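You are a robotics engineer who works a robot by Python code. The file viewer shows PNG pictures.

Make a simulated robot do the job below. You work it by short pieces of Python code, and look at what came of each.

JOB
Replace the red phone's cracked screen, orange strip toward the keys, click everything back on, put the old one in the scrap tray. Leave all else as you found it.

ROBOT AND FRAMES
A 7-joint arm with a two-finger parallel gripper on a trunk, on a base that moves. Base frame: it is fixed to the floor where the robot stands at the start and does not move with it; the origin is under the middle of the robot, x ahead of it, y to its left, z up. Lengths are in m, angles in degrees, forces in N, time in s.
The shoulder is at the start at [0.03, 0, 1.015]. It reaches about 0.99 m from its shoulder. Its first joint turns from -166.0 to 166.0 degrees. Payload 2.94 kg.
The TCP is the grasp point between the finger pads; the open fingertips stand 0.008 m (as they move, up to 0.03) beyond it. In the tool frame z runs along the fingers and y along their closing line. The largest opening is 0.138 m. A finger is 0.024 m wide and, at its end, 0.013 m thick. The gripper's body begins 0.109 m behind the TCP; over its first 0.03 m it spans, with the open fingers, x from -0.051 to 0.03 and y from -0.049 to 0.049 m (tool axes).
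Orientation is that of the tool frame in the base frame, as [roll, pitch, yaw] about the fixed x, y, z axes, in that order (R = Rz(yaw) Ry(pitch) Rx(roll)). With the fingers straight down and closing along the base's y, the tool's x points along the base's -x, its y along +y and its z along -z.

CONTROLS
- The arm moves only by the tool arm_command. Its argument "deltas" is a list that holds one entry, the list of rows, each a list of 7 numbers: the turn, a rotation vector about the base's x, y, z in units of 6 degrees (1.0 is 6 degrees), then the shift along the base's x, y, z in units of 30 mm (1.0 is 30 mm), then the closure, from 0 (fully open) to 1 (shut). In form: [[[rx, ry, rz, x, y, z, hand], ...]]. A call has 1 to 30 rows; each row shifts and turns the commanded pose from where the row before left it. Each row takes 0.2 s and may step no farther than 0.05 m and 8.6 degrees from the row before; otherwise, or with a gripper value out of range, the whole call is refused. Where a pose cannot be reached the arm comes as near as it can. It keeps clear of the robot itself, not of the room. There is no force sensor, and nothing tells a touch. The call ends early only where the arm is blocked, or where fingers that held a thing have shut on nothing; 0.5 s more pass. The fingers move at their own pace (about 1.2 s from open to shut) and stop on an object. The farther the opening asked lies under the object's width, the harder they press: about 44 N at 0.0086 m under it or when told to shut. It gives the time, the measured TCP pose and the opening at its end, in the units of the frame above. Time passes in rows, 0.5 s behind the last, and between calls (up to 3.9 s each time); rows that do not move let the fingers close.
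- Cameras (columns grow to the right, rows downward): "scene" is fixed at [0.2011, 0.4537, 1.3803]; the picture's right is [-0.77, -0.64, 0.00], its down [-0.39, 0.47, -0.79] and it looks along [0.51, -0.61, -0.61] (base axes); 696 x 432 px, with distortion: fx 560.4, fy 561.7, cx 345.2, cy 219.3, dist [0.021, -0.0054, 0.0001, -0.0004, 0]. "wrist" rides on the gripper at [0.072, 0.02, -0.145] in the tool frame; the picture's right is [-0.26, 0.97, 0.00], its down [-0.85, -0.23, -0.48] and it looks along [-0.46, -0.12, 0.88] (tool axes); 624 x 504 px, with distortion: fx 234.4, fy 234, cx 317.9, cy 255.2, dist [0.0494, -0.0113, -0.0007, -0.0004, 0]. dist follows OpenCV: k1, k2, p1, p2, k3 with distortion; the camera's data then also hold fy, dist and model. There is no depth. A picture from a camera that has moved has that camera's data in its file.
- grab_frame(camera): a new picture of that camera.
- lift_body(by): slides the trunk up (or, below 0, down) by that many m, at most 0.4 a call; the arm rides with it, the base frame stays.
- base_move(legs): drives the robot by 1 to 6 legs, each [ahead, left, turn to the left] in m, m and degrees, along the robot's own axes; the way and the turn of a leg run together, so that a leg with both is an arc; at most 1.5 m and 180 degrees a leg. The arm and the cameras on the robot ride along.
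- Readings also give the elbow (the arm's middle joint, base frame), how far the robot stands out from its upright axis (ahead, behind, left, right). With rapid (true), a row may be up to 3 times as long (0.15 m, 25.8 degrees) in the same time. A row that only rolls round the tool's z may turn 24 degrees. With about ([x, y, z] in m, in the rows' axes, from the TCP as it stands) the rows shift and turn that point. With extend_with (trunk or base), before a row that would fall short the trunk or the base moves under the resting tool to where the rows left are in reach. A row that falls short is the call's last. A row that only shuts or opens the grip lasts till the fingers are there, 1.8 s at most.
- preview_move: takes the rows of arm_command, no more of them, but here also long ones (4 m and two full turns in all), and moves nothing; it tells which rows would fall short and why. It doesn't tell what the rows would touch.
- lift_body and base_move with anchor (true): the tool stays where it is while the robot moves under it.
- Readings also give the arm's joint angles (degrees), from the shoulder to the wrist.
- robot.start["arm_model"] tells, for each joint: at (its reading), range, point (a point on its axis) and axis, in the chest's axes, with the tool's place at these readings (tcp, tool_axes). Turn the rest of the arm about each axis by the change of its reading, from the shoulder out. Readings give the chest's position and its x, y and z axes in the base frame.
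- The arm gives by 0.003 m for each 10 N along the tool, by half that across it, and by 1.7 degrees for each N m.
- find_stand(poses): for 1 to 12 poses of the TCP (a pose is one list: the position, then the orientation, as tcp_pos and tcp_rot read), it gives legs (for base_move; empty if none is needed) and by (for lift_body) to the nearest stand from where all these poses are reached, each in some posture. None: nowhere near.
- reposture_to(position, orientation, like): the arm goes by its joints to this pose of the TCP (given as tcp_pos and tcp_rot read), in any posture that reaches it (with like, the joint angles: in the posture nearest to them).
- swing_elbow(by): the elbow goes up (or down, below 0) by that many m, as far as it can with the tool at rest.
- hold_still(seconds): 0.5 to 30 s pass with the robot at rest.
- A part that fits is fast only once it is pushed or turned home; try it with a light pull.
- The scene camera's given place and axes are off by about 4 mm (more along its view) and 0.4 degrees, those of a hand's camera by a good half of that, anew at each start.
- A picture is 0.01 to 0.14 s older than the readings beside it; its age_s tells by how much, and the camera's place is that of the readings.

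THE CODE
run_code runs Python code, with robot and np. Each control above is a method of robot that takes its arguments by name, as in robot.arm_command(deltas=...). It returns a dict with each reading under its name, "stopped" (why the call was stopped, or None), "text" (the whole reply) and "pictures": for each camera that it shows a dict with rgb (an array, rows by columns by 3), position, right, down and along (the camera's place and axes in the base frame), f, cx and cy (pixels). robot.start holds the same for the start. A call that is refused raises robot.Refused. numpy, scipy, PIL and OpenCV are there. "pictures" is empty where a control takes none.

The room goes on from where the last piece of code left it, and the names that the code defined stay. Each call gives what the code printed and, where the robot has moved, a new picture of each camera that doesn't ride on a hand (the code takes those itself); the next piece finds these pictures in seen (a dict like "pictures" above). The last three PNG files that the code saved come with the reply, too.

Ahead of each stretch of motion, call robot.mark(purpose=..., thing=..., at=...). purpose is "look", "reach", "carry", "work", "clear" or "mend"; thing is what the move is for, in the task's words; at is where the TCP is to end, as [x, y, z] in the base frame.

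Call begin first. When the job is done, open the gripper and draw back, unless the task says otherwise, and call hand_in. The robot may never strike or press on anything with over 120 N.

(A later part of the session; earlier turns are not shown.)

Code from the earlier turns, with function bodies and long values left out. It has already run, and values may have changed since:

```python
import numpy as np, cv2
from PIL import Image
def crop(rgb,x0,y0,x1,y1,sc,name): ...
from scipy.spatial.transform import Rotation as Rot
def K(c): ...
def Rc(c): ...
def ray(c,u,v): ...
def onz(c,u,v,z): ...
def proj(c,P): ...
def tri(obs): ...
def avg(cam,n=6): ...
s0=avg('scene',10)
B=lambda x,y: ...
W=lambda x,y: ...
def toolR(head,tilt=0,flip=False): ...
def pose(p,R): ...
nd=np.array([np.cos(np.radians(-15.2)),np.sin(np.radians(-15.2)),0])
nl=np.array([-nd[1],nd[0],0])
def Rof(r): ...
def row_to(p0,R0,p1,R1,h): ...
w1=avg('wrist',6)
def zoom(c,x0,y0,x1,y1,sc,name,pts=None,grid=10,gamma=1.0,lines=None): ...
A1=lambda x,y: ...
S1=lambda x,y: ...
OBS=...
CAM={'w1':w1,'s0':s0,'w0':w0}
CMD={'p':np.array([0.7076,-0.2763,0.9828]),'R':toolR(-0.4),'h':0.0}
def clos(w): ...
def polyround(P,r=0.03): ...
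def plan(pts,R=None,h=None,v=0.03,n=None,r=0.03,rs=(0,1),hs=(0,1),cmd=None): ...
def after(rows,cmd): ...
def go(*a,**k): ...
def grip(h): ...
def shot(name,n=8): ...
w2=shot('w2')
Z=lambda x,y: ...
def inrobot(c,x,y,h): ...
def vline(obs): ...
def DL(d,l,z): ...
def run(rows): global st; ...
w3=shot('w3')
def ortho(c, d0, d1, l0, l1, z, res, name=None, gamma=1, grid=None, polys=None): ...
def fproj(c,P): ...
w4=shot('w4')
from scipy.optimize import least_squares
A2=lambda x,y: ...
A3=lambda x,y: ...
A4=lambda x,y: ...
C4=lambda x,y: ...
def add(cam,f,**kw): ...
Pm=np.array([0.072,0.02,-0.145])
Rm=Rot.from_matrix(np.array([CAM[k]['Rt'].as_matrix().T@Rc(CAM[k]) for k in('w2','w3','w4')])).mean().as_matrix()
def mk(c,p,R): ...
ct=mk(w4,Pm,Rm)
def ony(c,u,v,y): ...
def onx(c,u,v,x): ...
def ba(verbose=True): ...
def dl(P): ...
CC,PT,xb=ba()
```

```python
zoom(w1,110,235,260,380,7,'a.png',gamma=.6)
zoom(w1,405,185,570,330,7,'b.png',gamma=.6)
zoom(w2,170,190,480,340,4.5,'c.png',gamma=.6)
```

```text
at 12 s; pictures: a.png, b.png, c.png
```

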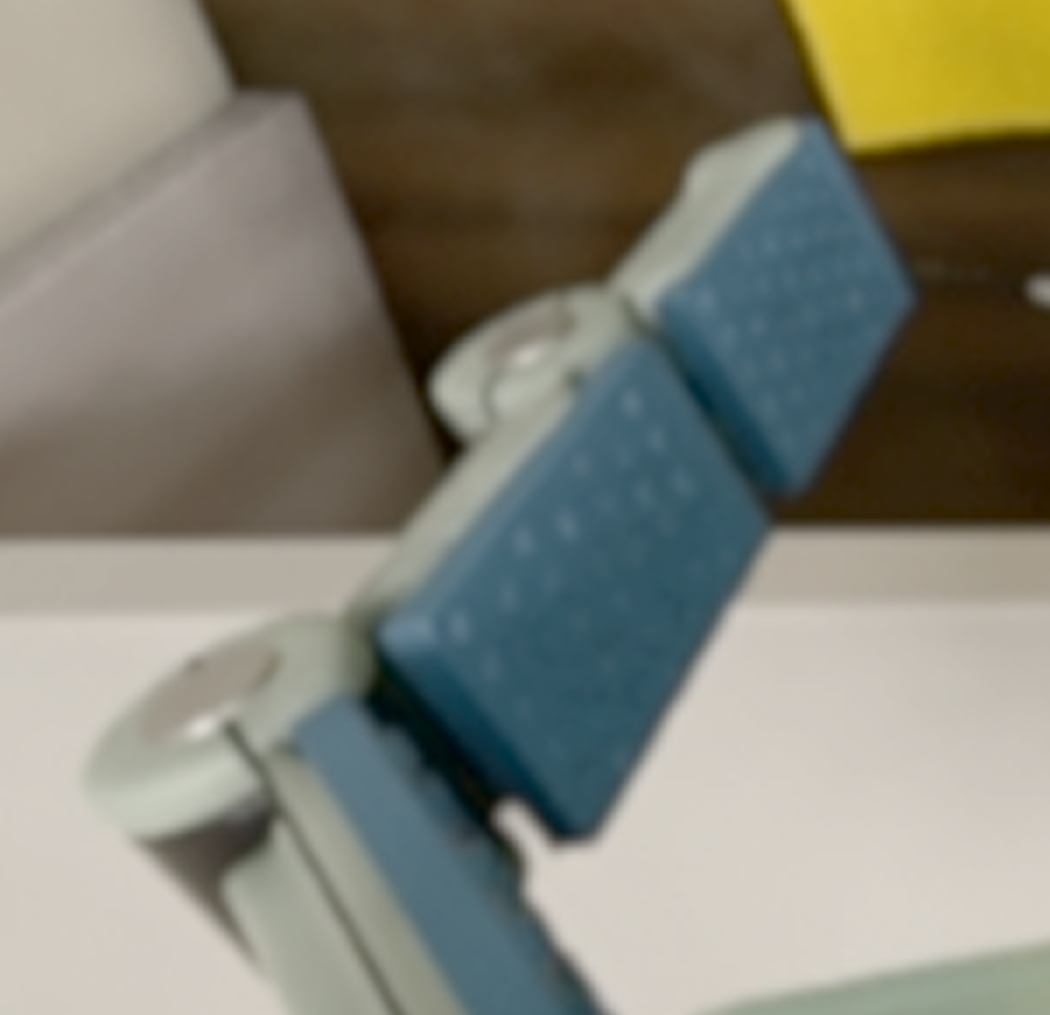

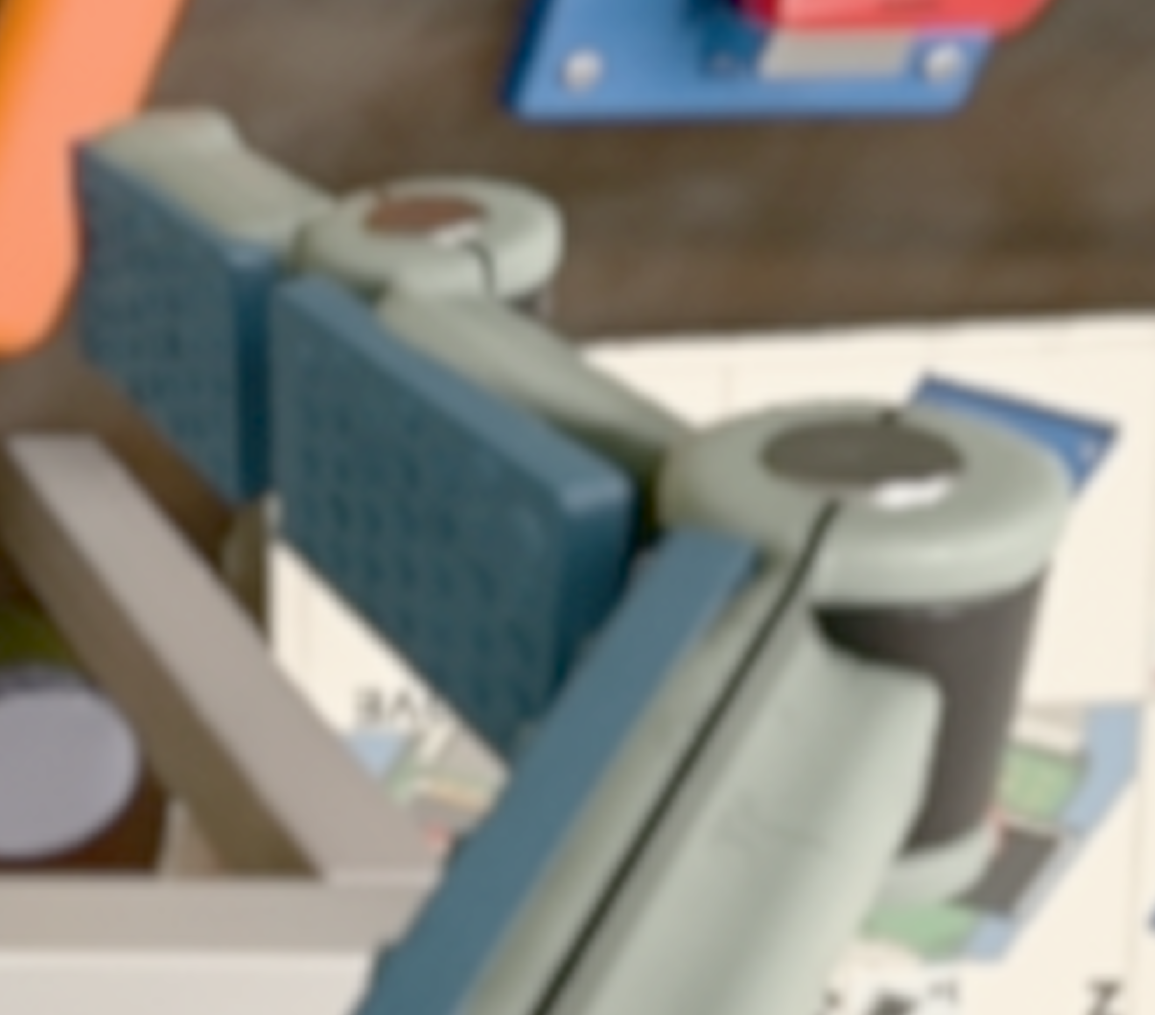

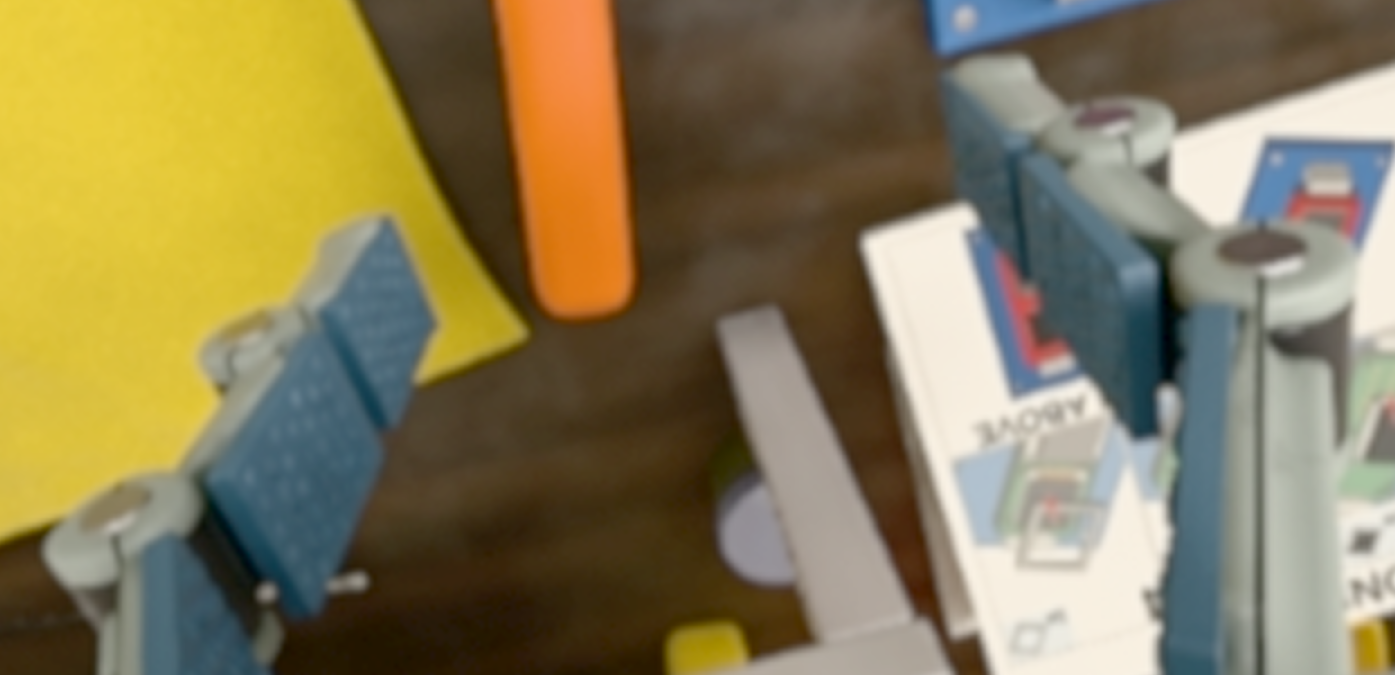

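```python
Fa=lambda x,y:(110+x/7,235+y/7); Fb=lambda x,y:(405+x/7,185+y/7); Fc=lambda x,y:(170+x/4.5,190+y/4.5)
FO=[(.1381,[('tN',-1,Fa(818,115)),('tF',-1,Fa(921,297)),('p1F',-1,Fa(803,490)),('p2F',-1,Fa(597,838)),('d1',-1,Fa(527,333)),('d2',-1,Fa(210,693)),('p2N',-1,Fa(425,632)),
 ('tN',1,Fb(73,143)),('tF',1,Fb(80,352)),('p1F',1,Fb(232,510)),('d1',1,Fb(425,214)),('d2',1,Fb(862,455)),('p2N',1,Fb(575,503))]),
(.0973,[('tN',-1,Fc(388,213)),('tF',-1,Fc(440,325)),('p1F',-1,Fc(393,428)),('p2F',-1,Fc(316,616)),('d1',-1,Fc(247,330)),('d2',-1,Fc(116,506)),('p2N',-1,Fc(226,483)),
 ('tN',1,Fc(942,75)),('tF',1,Fc(955,195)),('p2F',1,Fc(1127,440)),('d1',1,Fc(1105,117)),('d2',1,Fc(1262,248)),('p2N',1,Fc(1130,272))]),
(.076,[('tN',-1,C4(246,290)),('tF',-1,C4(321,465)),('p1F',-1,C4(258,620)),('p2F',-1,C4(162,898)),('d1',-1,A4(187,749)),('d2',-1,A4(80,915)),('p2N',-1,C4(42,695)),
 ('tN',1,C4(910,135)),('tF',1,C4(935,315)),('p2F',1,C4(1145,688)),('d1',1,C4(1122,197)),('d2',1,A4(999,705)),('p2N',1,C4(1130,430))])]
def ba(verbose=True):
    cams=sorted({c for o in OBS.values() for c,_ in o}); wc=[c for c in cams if c[0]=='w']; names=[k for k in OBS if len(OBS[k])>1]
    P0=np.array([tri([(CAM[c],*uv) for c,uv in OBS[k]])[0] for k in names])
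    R0={c:Rc(CAM[c]) for c in cams}
    idx={c:[(i,uv) for i,k in enumerate(names) for cc,uv in OBS[k] if cc==c] for c in cams}
    def cs(x):
        o={'s0':mk(CAM['s0'],CAM['s0']['position']+R0['s0']@(x[0:3]*[.004,.004,.007]),R0['s0']@Rot.from_rotvec(x[3:6]*np.radians(.35)).as_matrix())}
        dR=Rot.from_rotvec(x[9:12]*np.radians(.2)).as_matrix()
        for j,c in enumerate(wc):
            y=x[12+6*j:18+6*j]
            o[c]=mk(CAM[c],CAM[c]['position']+R0[c]@(x[6:9]*.0017)+y[:3]*.0008,Rot.from_rotvec(y[3:]*np.radians(.12)).as_matrix()@R0[c]@dR)
        o['tool']=mk(w4,Pm+Rm@(x[6:9]*.0017),Rm@dR)
        return o
    n0=12+6*len(wc); nf=9+len(FO)
    f0=np.r_[.011,.036,.076,.014,.015,.038,.014,.015,.078,[.008]+[.025]*(len(FO)-1)]
    def f(x):
        C=cs(x);P=P0+x[n0+nf:].reshape(-1,3)*.001;r=[x[:n0]]
        g=f0+x[n0:n0+nf]*.001; r.append([(g[9]-.008)/.0007])
        for j,(w_,ob) in enumerate(FO):
            zt=g[9+j]; Fm={'tN':(g[0],0,0),'tF':(-g[0],0,0),'p1F':(-g[0],0,g[1]),'p2F':(-g[0],0,g[2]),'p2N':(g[0],0,g[2]),'d1':g[3:6],'d2':g[6:9]}
            Q=np.array([[Fm[k][0],s_*(w_/2+Fm[k][1]),zt-Fm[k][2]] for k,s_,_ in ob])
            sg=np.array([.4 if k[0]=='d' else .8 for k,_,_ in ob])[:,None]
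            r.append(((fproj(C['tool'],Q)-[uv for _,_,uv in ob])/sg).ravel())
        for c in cams:
            ii=[i for i,_ in idx[c]]; sg=np.array([.8 if names[i][:2] in('cl','ca') else .35 for i in ii])[:,None]
            r.append(((fproj(C[c],P[ii])-[uv for _,uv in idx[c]])/sg).ravel())
        return np.concatenate(r)
    sol=least_squares(f,np.zeros(n0+nf+P0.size),loss='soft_l1',f_scale=2); x=sol.x
    P=P0+x[n0+nf:].reshape(-1,3)*.001
    if verbose:
        print('rms',np.sqrt(np.mean(sol.fun[n0:]**2)),'finger rms',np.sqrt(np.mean(sol.fun[n0:n0+79]**2)),'scene',x[:6],'mount',x[6:9]*1.7,x[9:12]*.2,'\nfinger',f0+x[n0:n0+nf]*.001)
        for j,c in enumerate(wc): print(c,x[12+6*j:18+6*j])
    return cs(x),dict(zip(names,P)),x
CC,PT,xb=ba()
for k in PT: print(k,dl(PT[k]))
zc=np.mean([PT[k][2] for k in PT if k[0] in 'ks' and len(k)==3]);print(zc)
ortho(CC['w4'],.63,.78,.18,.29,zc-.002,.00015,'a.png',grid=.01)
```

```text
rms 0.9961189446592116 finger rms 1.7622304187044397 scene [ 0.6036  0.3063  0.8484 -1.1283 -0.4941  0.1456] mount [-2.0588  1.4005 -1.0254] [ 0.0406  0.0302 -0.0073] 
finger [0.0113 0.0333 0.0732 0.0118 0.0131 0.0349 0.0118 0.0139 0.0747 0.0083
 0.0228 0.0267]
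w0 [ 0.5711 -0.4079  0.5589 -0.2173 -1.1475 -0.6061]
w1 [-0.132  -0.6504  0.0702 -0.7461  0.4981 -0.3859]
w2 [ 0.5943  0.8356  0.0182  1.0659 -1.1218 -0.9031]
w3 [-0.2401  0.6005 -0.1801  0.2656  0.3556  0.6526]
w4 [-0.725  -0.2295 -0.3501 -0.1402  0.3815 -0.1371]
scrNR [0.6347 0.1934 0.7404]
scrNL [0.6346 0.2734 0.7405]
scrFL [0.7827 0.2733 0.7399]
kNR [0.6572 0.2164 0.7712]
kNL [0.6576 0.2506 0.7708]
kFL [0.7007 0.2497 0.7719]
kFR [0.7004 0.2165 0.7715]
sNR [0.7172 0.2173 0.7706]
sNL [0.7171 0.2494 0.7707]
sFL [0.7536 0.2489 0.7703]
sFR [0.7539 0.217  0.77  ]
crack [0.7388 0.2306 0.7676]
scrFR [0.7822 0.1931 0.7399]
blkR [0.6381 0.2185 0.7583]
blkL [0.6381 0.2482 0.7588]
pkNR [0.6532 0.3228 0.7295]
pkFR [0.7227 0.335  0.7312]
pkNL [0.6416 0.3811 0.7311]
pkFL [0.7108 0.3944 0.7312]
nNR [0.6689 0.3396 0.7463]
nNL [0.6634 0.371  0.7453]
nFL [0.6988 0.3775 0.7449]
nFR [0.7045 0.3464 0.7464]
clA [ 0.6356 -0.2807  0.7303]
clB [ 0.6038 -0.0206  0.7298]
clC [0.8664 0.0094 0.7329]
clD [ 0.9    -0.2517  0.729 ]
cardNL [0.8447 0.4373 0.734 ]
cardFL [1.0398 0.4473 0.8132]
cardNR [0.8616 0.1477 0.7306]
0.7708664003057124
at 12 s; pictures: a.png
```

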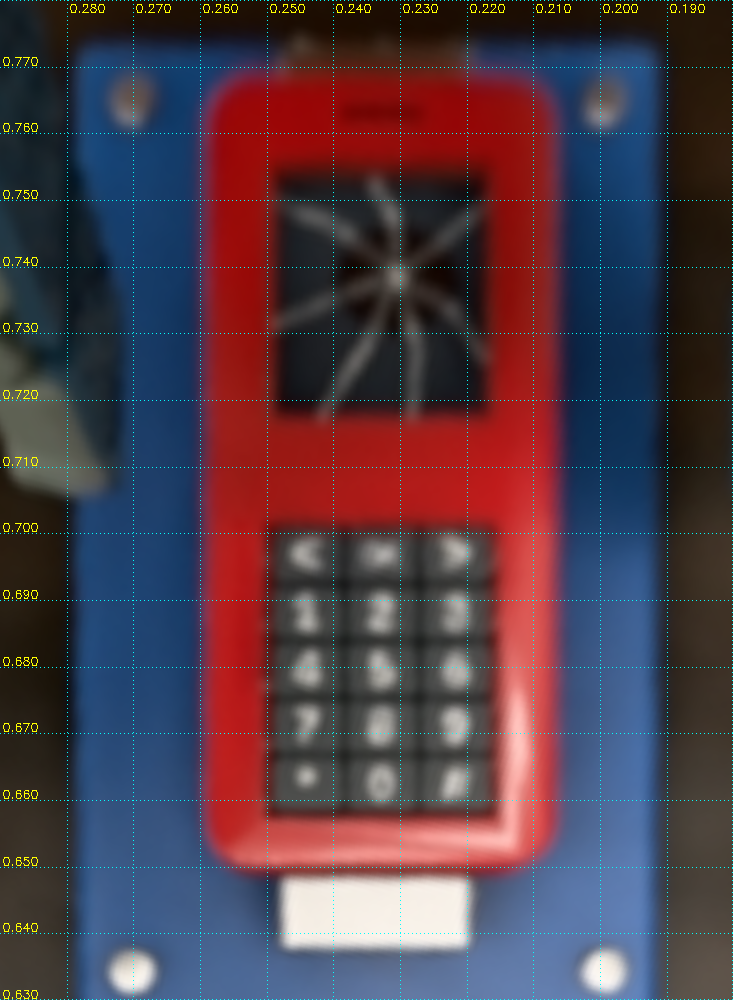

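```python
def onpl(c,u,v,n,val):
    o,d=ray(c,u,v); return o+d*(val-o@n)/(d@n)
print('end bottom',dl(onpl(CC['s0'],*S1(740,606),nd,.649)))
print('side bottom',dl(onpl(CC['w1'],*A1(422,505),nl,.2065)),dl(onpl(CC['w2'],*A2(236,560),nl,.2065)))
def tcp_of(c):
    R=Rc(c)@Rc(CC['tool']).T; return c['position']-R@CC['tool']['position'],Rot.from_matrix(R)
for k in('w3','w4'):
    p,R=tcp_of(CC[k]); print(k,dl(p-CAM[k]['cmd']['p']),np.degrees((R*CAM[k]['cmd']['R'].inv()).as_rotvec()))
robot.mark(purpose='reach',thing="red phone's front cover",at=list(DL(.7093,.2332,.792)))
go([DL(.7093,.2332,.792)],R=toolR(-15.4),h=clos(.066),n=5)
w5=shot('w5'); print(w5['position'])
zoom(w5,200,100,460,350,4.5,'a.png')
s5=avg('scene',8); zoom(s5,195,230,315,335,10,'b.png')
```

```text
end bottom [0.649  0.2311 0.7595]
side bottom [0.6932 0.2065 0.7583] [0.6986 0.2065 0.7598]
w3 [-0.0001 -0.0013  0.0006] [-0.0169  0.0668  0.0376]
w4 [-0.0019 -0.0015  0.0003] [0.0792 0.1787 0.2479]
t 12.9 stopped None cmd [0.7456 0.0391 0.792 ] meas [0.7443, 0.0384, 0.7917] [-179.9, 0.1, 164.8] err mm [-1.3 -0.7 -0.3] [-0.12 -0.07  0.2 ] open 0.0661 q [-17.0, 16.6, -30.5, 137.3, 16.8, 29.3, -12.4] chest [0.4019, 0.1041, 1.0154]
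[0.6812 0.0765 0.9354]
at 13 s; pictures: scene, a.png, b.png
```

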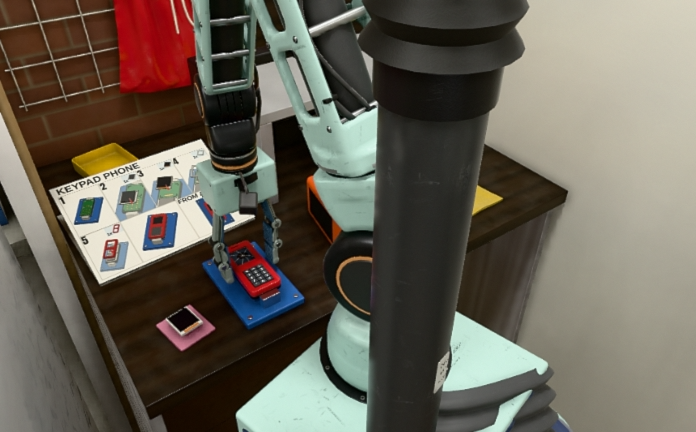

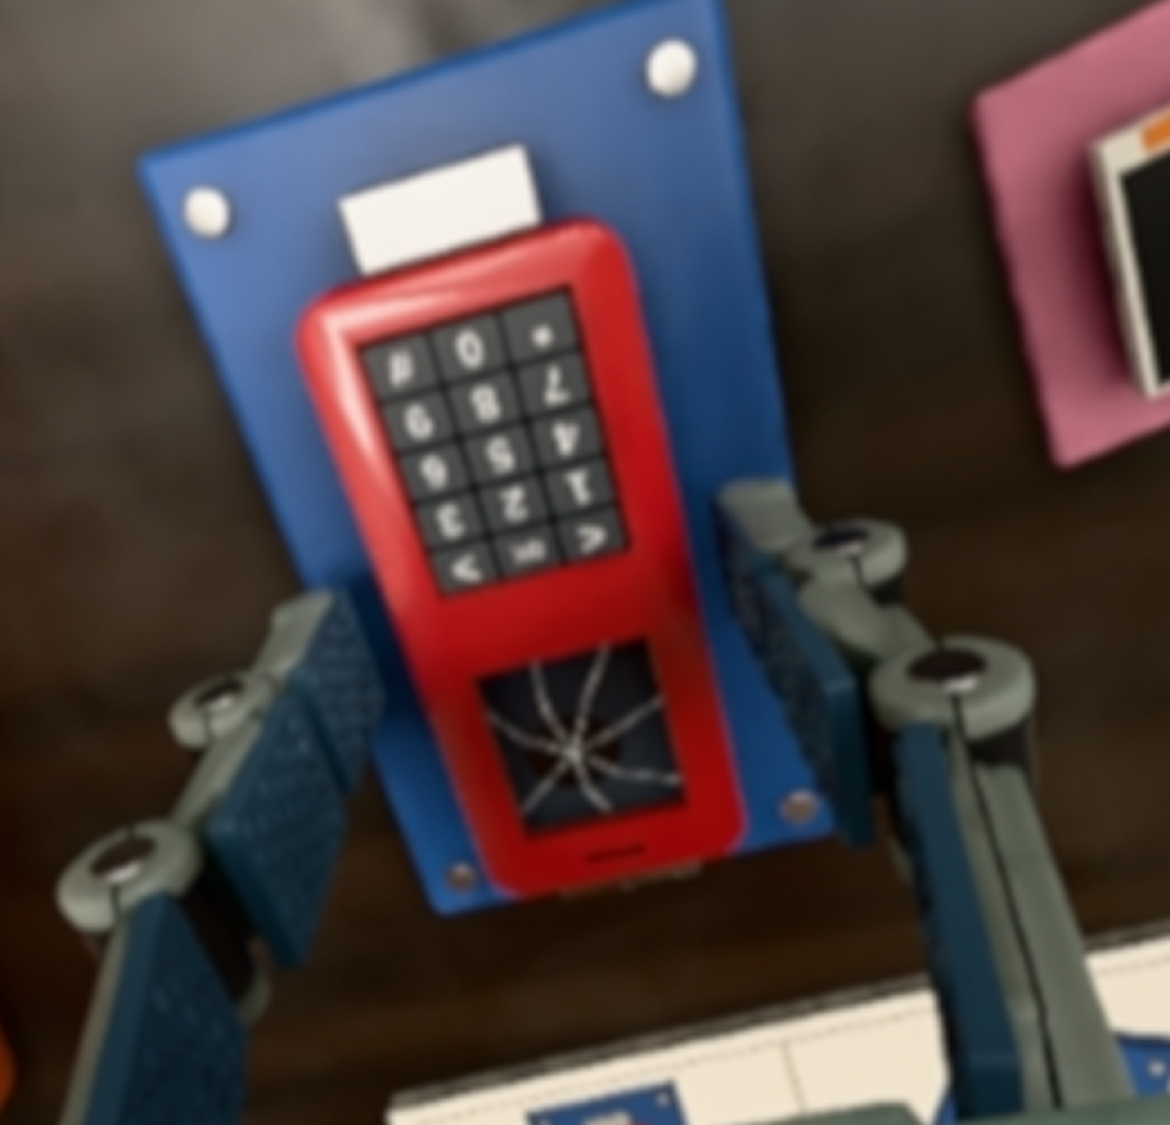

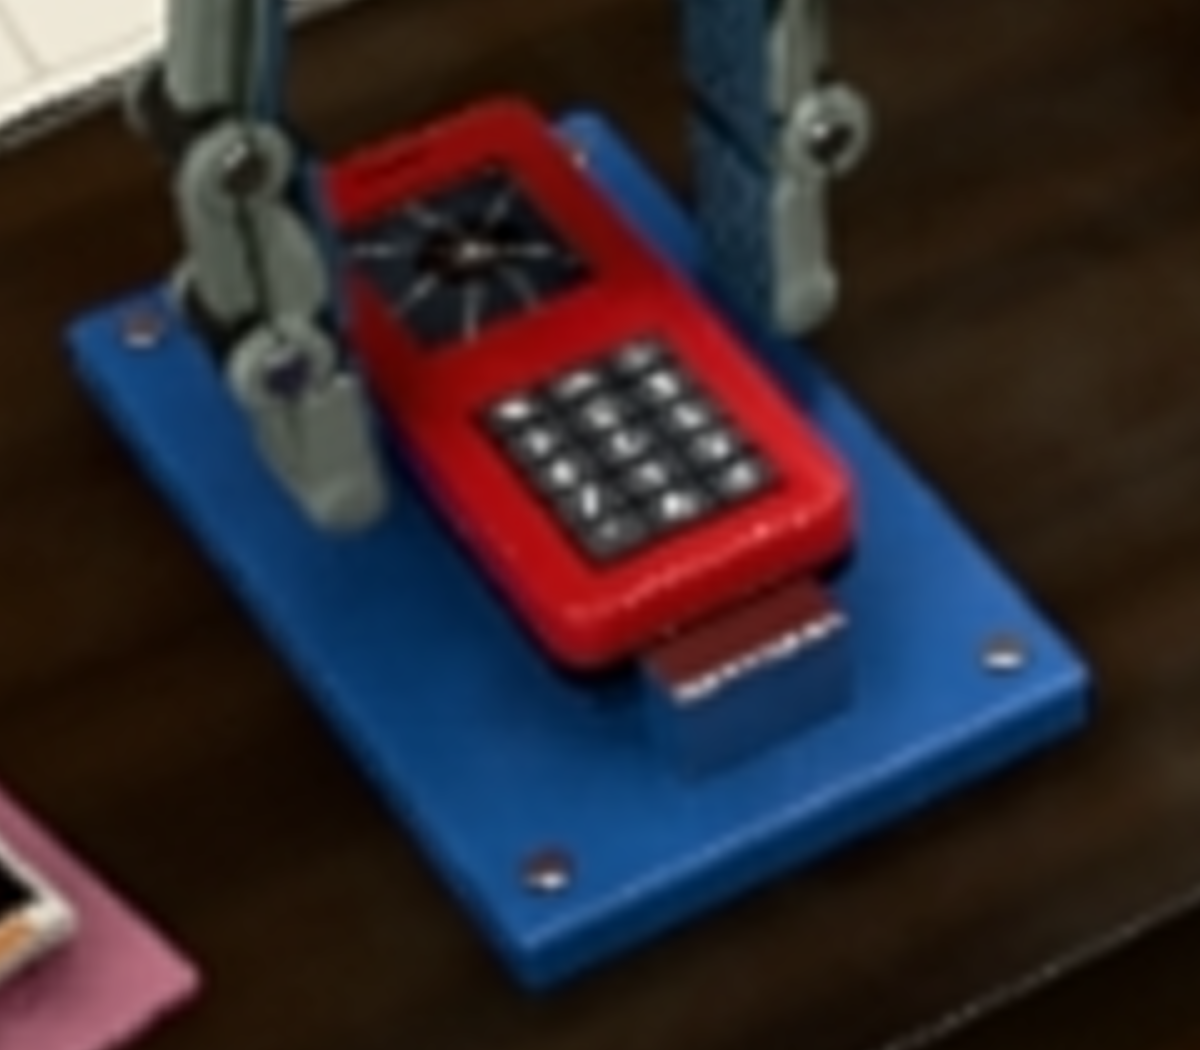

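```python
A5=lambda x,y:(200+x/4.5,100+y/4.5)
add('w5',A5,scrNR=(207,211),scrNL=(671,67),scrFR=(461,875),scrFL=(798,805),kNR=(355,346),kNL=(574,283),kFL=(632,552),kFR=(439,601),sNR=(476,678),sNL=(649,637),sFL=(688,802),sFR=(529,837),crack=(574,752),blkR=(338,200),blkL=(524,143),pkNR=(972,100),pkFR=(1060,471),nNR=(1119,176),nFR=(1162,388))
CC,PT,xb=ba()
for k in('w3','w4','w5'):
    p,R=tcp_of(CC[k]); print(k,dl(p),dl(p-CAM[k]['cmd']['p']),np.degrees((R*CAM[k]['cmd']['R'].inv()).as_rotvec()))
for k in PT: print(k,dl(PT[k]))
ortho(CC['w5'],.63,.78,.18,.29,.7685,.00015,'a.png',grid=.01)
crop(w5['rgb'],0,0,624,504,2,'b.png')
```

```text
rms 0.9837181721307149 finger rms 1.7727468549240109 scene [ 0.5022  0.3958  0.6885 -1.088  -0.4206  0.0381] mount [-1.9257  1.2835 -1.004 ] [-0.0016 -0.0146  0.0018] 
finger [0.0113 0.0333 0.0732 0.0119 0.0131 0.0349 0.0118 0.0139 0.0746 0.0082
 0.0228 0.0267]
w0 [ 0.4885 -0.4761  0.4307 -0.4345 -0.8244 -0.5867]
w1 [ 0.0136 -1.0064  0.0596 -1.0224  0.6107 -0.5771]
w2 [ 0.8822  0.6738 -0.2309  0.7756 -1.1632 -1.0434]
w3 [ 0.1634  0.6117 -0.6287  0.1487  0.3522  0.5997]
w4 [-0.0903 -0.3589 -1.1192 -0.2536  0.4553 -0.1682]
w5 [-1.7124  0.5871  2.0517  0.4672 -0.5498  0.07  ]
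w3 [0.6651 0.209  0.921 ] [ 0.0002 -0.0013  0.0002] [-0.031   0.0664  0.0313]
w4 [0.7046 0.2295 0.8347] [-0.0014 -0.0015 -0.0003] [0.0656 0.1876 0.2441]
w5 [0.7079 0.2319 0.7921] [-0.0014 -0.0013  0.0001] [-0.2119  0.0422  0.1564]
scrNR [0.6351 0.1932 0.7394]
scrNL [0.6352 0.2734 0.7393]
scrFL [0.7834 0.2731 0.7387]
kNR [0.6578 0.2163 0.7703]
kNL [0.6581 0.2506 0.7697]
kFL [0.7014 0.2497 0.7708]
kFR [0.7011 0.2162 0.7708]
sNR [0.7179 0.2172 0.7695]
sNL [0.7179 0.2493 0.7697]
sFL [0.7545 0.249  0.7692]
sFR [0.7548 0.217  0.7689]
crack [0.7395 0.2304 0.7666]
scrFR [0.783  0.1929 0.7387]
blkR [0.6387 0.2184 0.7574]
blkL [0.6387 0.2481 0.7578]
pkNR [0.6538 0.3229 0.7282]
pkFR [0.7234 0.3352 0.7298]
pkNL [0.6423 0.3813 0.7297]
pkFL [0.7117 0.3946 0.7298]
nNR [0.6696 0.3396 0.7449]
nNL [0.6641 0.3712 0.744 ]
nFL [0.6997 0.3777 0.7435]
nFR [0.7055 0.3464 0.7452]
clA [ 0.6357 -0.2814  0.73  ]
clB [ 0.6041 -0.0211  0.7291]
clC [0.867  0.0087 0.7324]
clD [ 0.9006 -0.2527  0.7287]
cardNL [0.8459 0.4376 0.7326]
cardFL [1.0415 0.4478 0.8119]
cardNR [0.8626 0.1473 0.7296]
at 13 s; pictures: a.png, b.png
```

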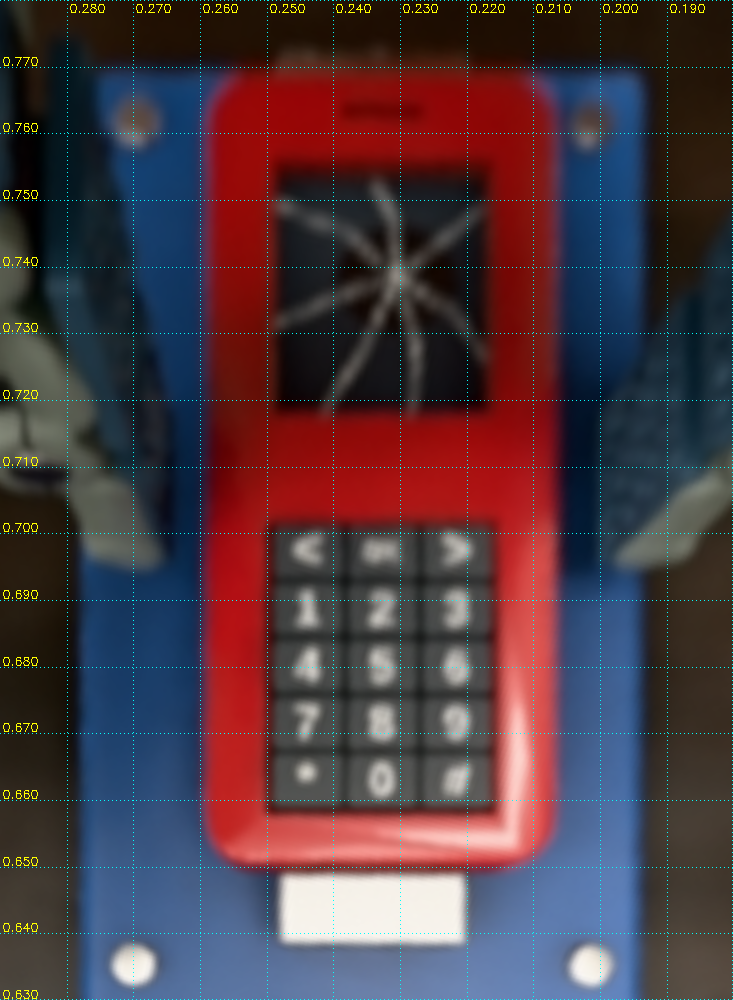

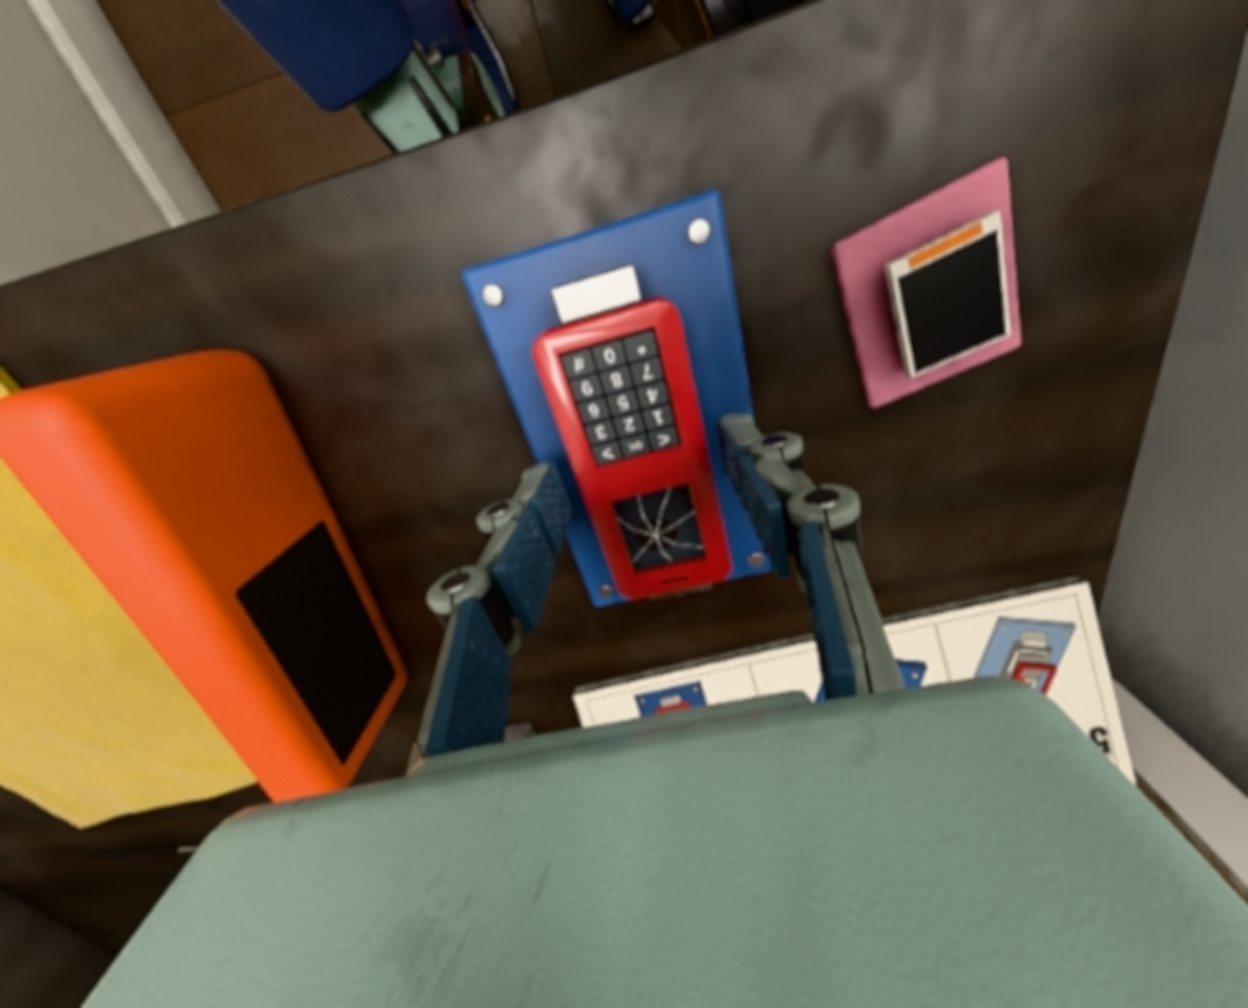

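```python
CMD['p']=CMD['p']+DL(-.0014,-.0014,0); CMD['R']=toolR(-15.2)
R0=toolR(-15.3)
robot.mark(purpose='reach',thing="red phone's front cover",at=list(DL(.7097,.2331,.7905)))
run(plan([DL(.7097,.2331,.7905)],R=R0,h=clos(.058),n=2)+[[0,0,0,0,0,0,clos(.046)]])
w6=shot('w6'); zoom(w6,200,100,460,350,4.5,'a.png')
robot.mark(purpose='work',thing="red phone's front cover (pull it off)",at=list(DL(.7097,.2331,.82)))
run([[0,0,0,0,0,dz/.03,CMD['h']] for dz in (.001,.002,.002,.002,.003,.005,.008,.0065)])
w7=shot('w7'); zoom(w7,200,100,460,350,4.5,'b.png')
s7=avg('scene',8); zoom(s7,195,210,315,335,9,'c.png')
```

```text
t 13.9 stopped None cmd [0.746  0.0389 0.7905] meas [0.7462, 0.0414, 0.7891] [-179.9, 0.1, 164.7] err mm [ 0.2  2.5 -1.4] [-0.12 -0.07 -0.  ] open 0.0518 q [-16.9, 16.9, -30.1, 137.2, 17.3, 29.0, -12.6] chest [0.4017, 0.1042, 1.0154]
t 15.7 stopped stopped in row 7: the arm was blocked; the commanded pose is now the measured one cmd [0.746  0.0389 0.82  ] meas [0.747, 0.0392, 0.793] [179.8, 0.0, 164.6] err mm [  1.    0.3 -27. ] [ 0.19 -0.05 -0.1 ] open 0.0518 q [-16.5, 16.5, -30.2, 136.9, 17.1, 29.8, -12.7] chest [0.4014, 0.1041, 1.0156]
time: 15.7
tcp_pos: [0.747, 0.0392, 0.793]
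tcp_rot: [179.8, 0.0, 164.6]
opening: 0.0518
joint angles: [-16.5, 16.5, -30.2, 136.9, 17.1, 29.8, -12.7]
elbow: [0.5614, 0.1233, 1.3527]
joints allow a turn about the tool's z of: [230.0, -240.0]
trunk travel left (down, up): [-0.235, 0.219]
robot x, y, heading: [0.4057, 0.1015, -0.5]
stands out: [0.398, 0.283, 0.283, 0.283]
chest position: [0.4014, 0.1041, 1.0156]
chest axes: [[1.0, -0.0079, 0.0004], [0.0079, 1.0, -0.0001], [-0.0004, 0.0001, 1.0]]
stopped in row 7: the arm was blocked; the commanded pose is now the measured one
Traceback (most recent call last):
  File "code21", line 8, in <module>
    run([[0,0,0,0,0,dz/.03,CMD['h']] for dz in (.001,.002,.002,.002,.003,.005,.008,.0065)])
    ~~~^^^^^^^^^^^^^^^^^^^^^^^^^^^^^^^^^^^^^^^^^^^^^^^^^^^^^^^^^^^^^^^^^^^^^^^^^^^^^^^^^^^^
  File "code13", line 10, in run
    print(st['text']); CMD.update(p=np.array(st['tcp_pos']),R=Rof(st)); raise RuntimeError('stopped')
                                                                        ^^^^^^^^^^^^^^^^^^^^^^^^^^^^^
RuntimeError: stopped
at 16 s; pictures: scene, a.png
```

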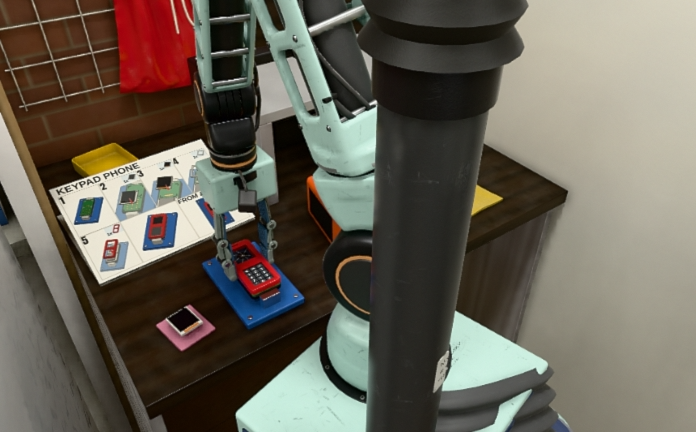

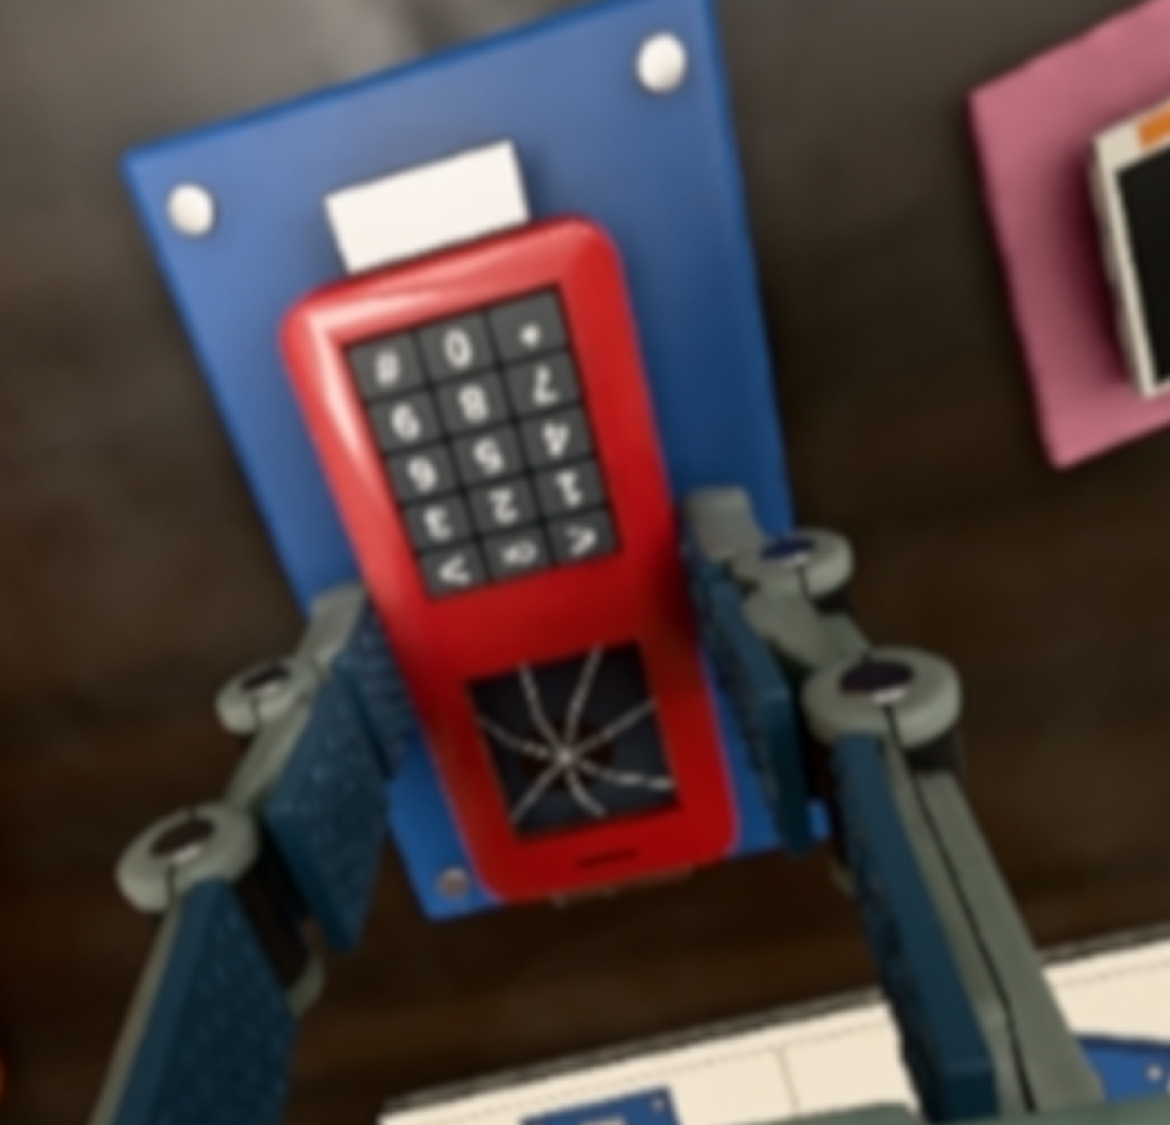

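```python
w7=shot('w7'); zoom(w7,200,100,460,350,4.5,'b.png')
s7=avg('scene',8); zoom(s7,195,230,315,335,10,'c.png',gamma=.7)
zoom(s0,195,230,315,335,10,'a.png',gamma=.5)
print(w7['position'],w6['position'])
```

```text
[0.6828 0.0761 0.9391] [0.6813 0.0781 0.9351]
at 16 s; pictures: b.png, c.png, a.png
```

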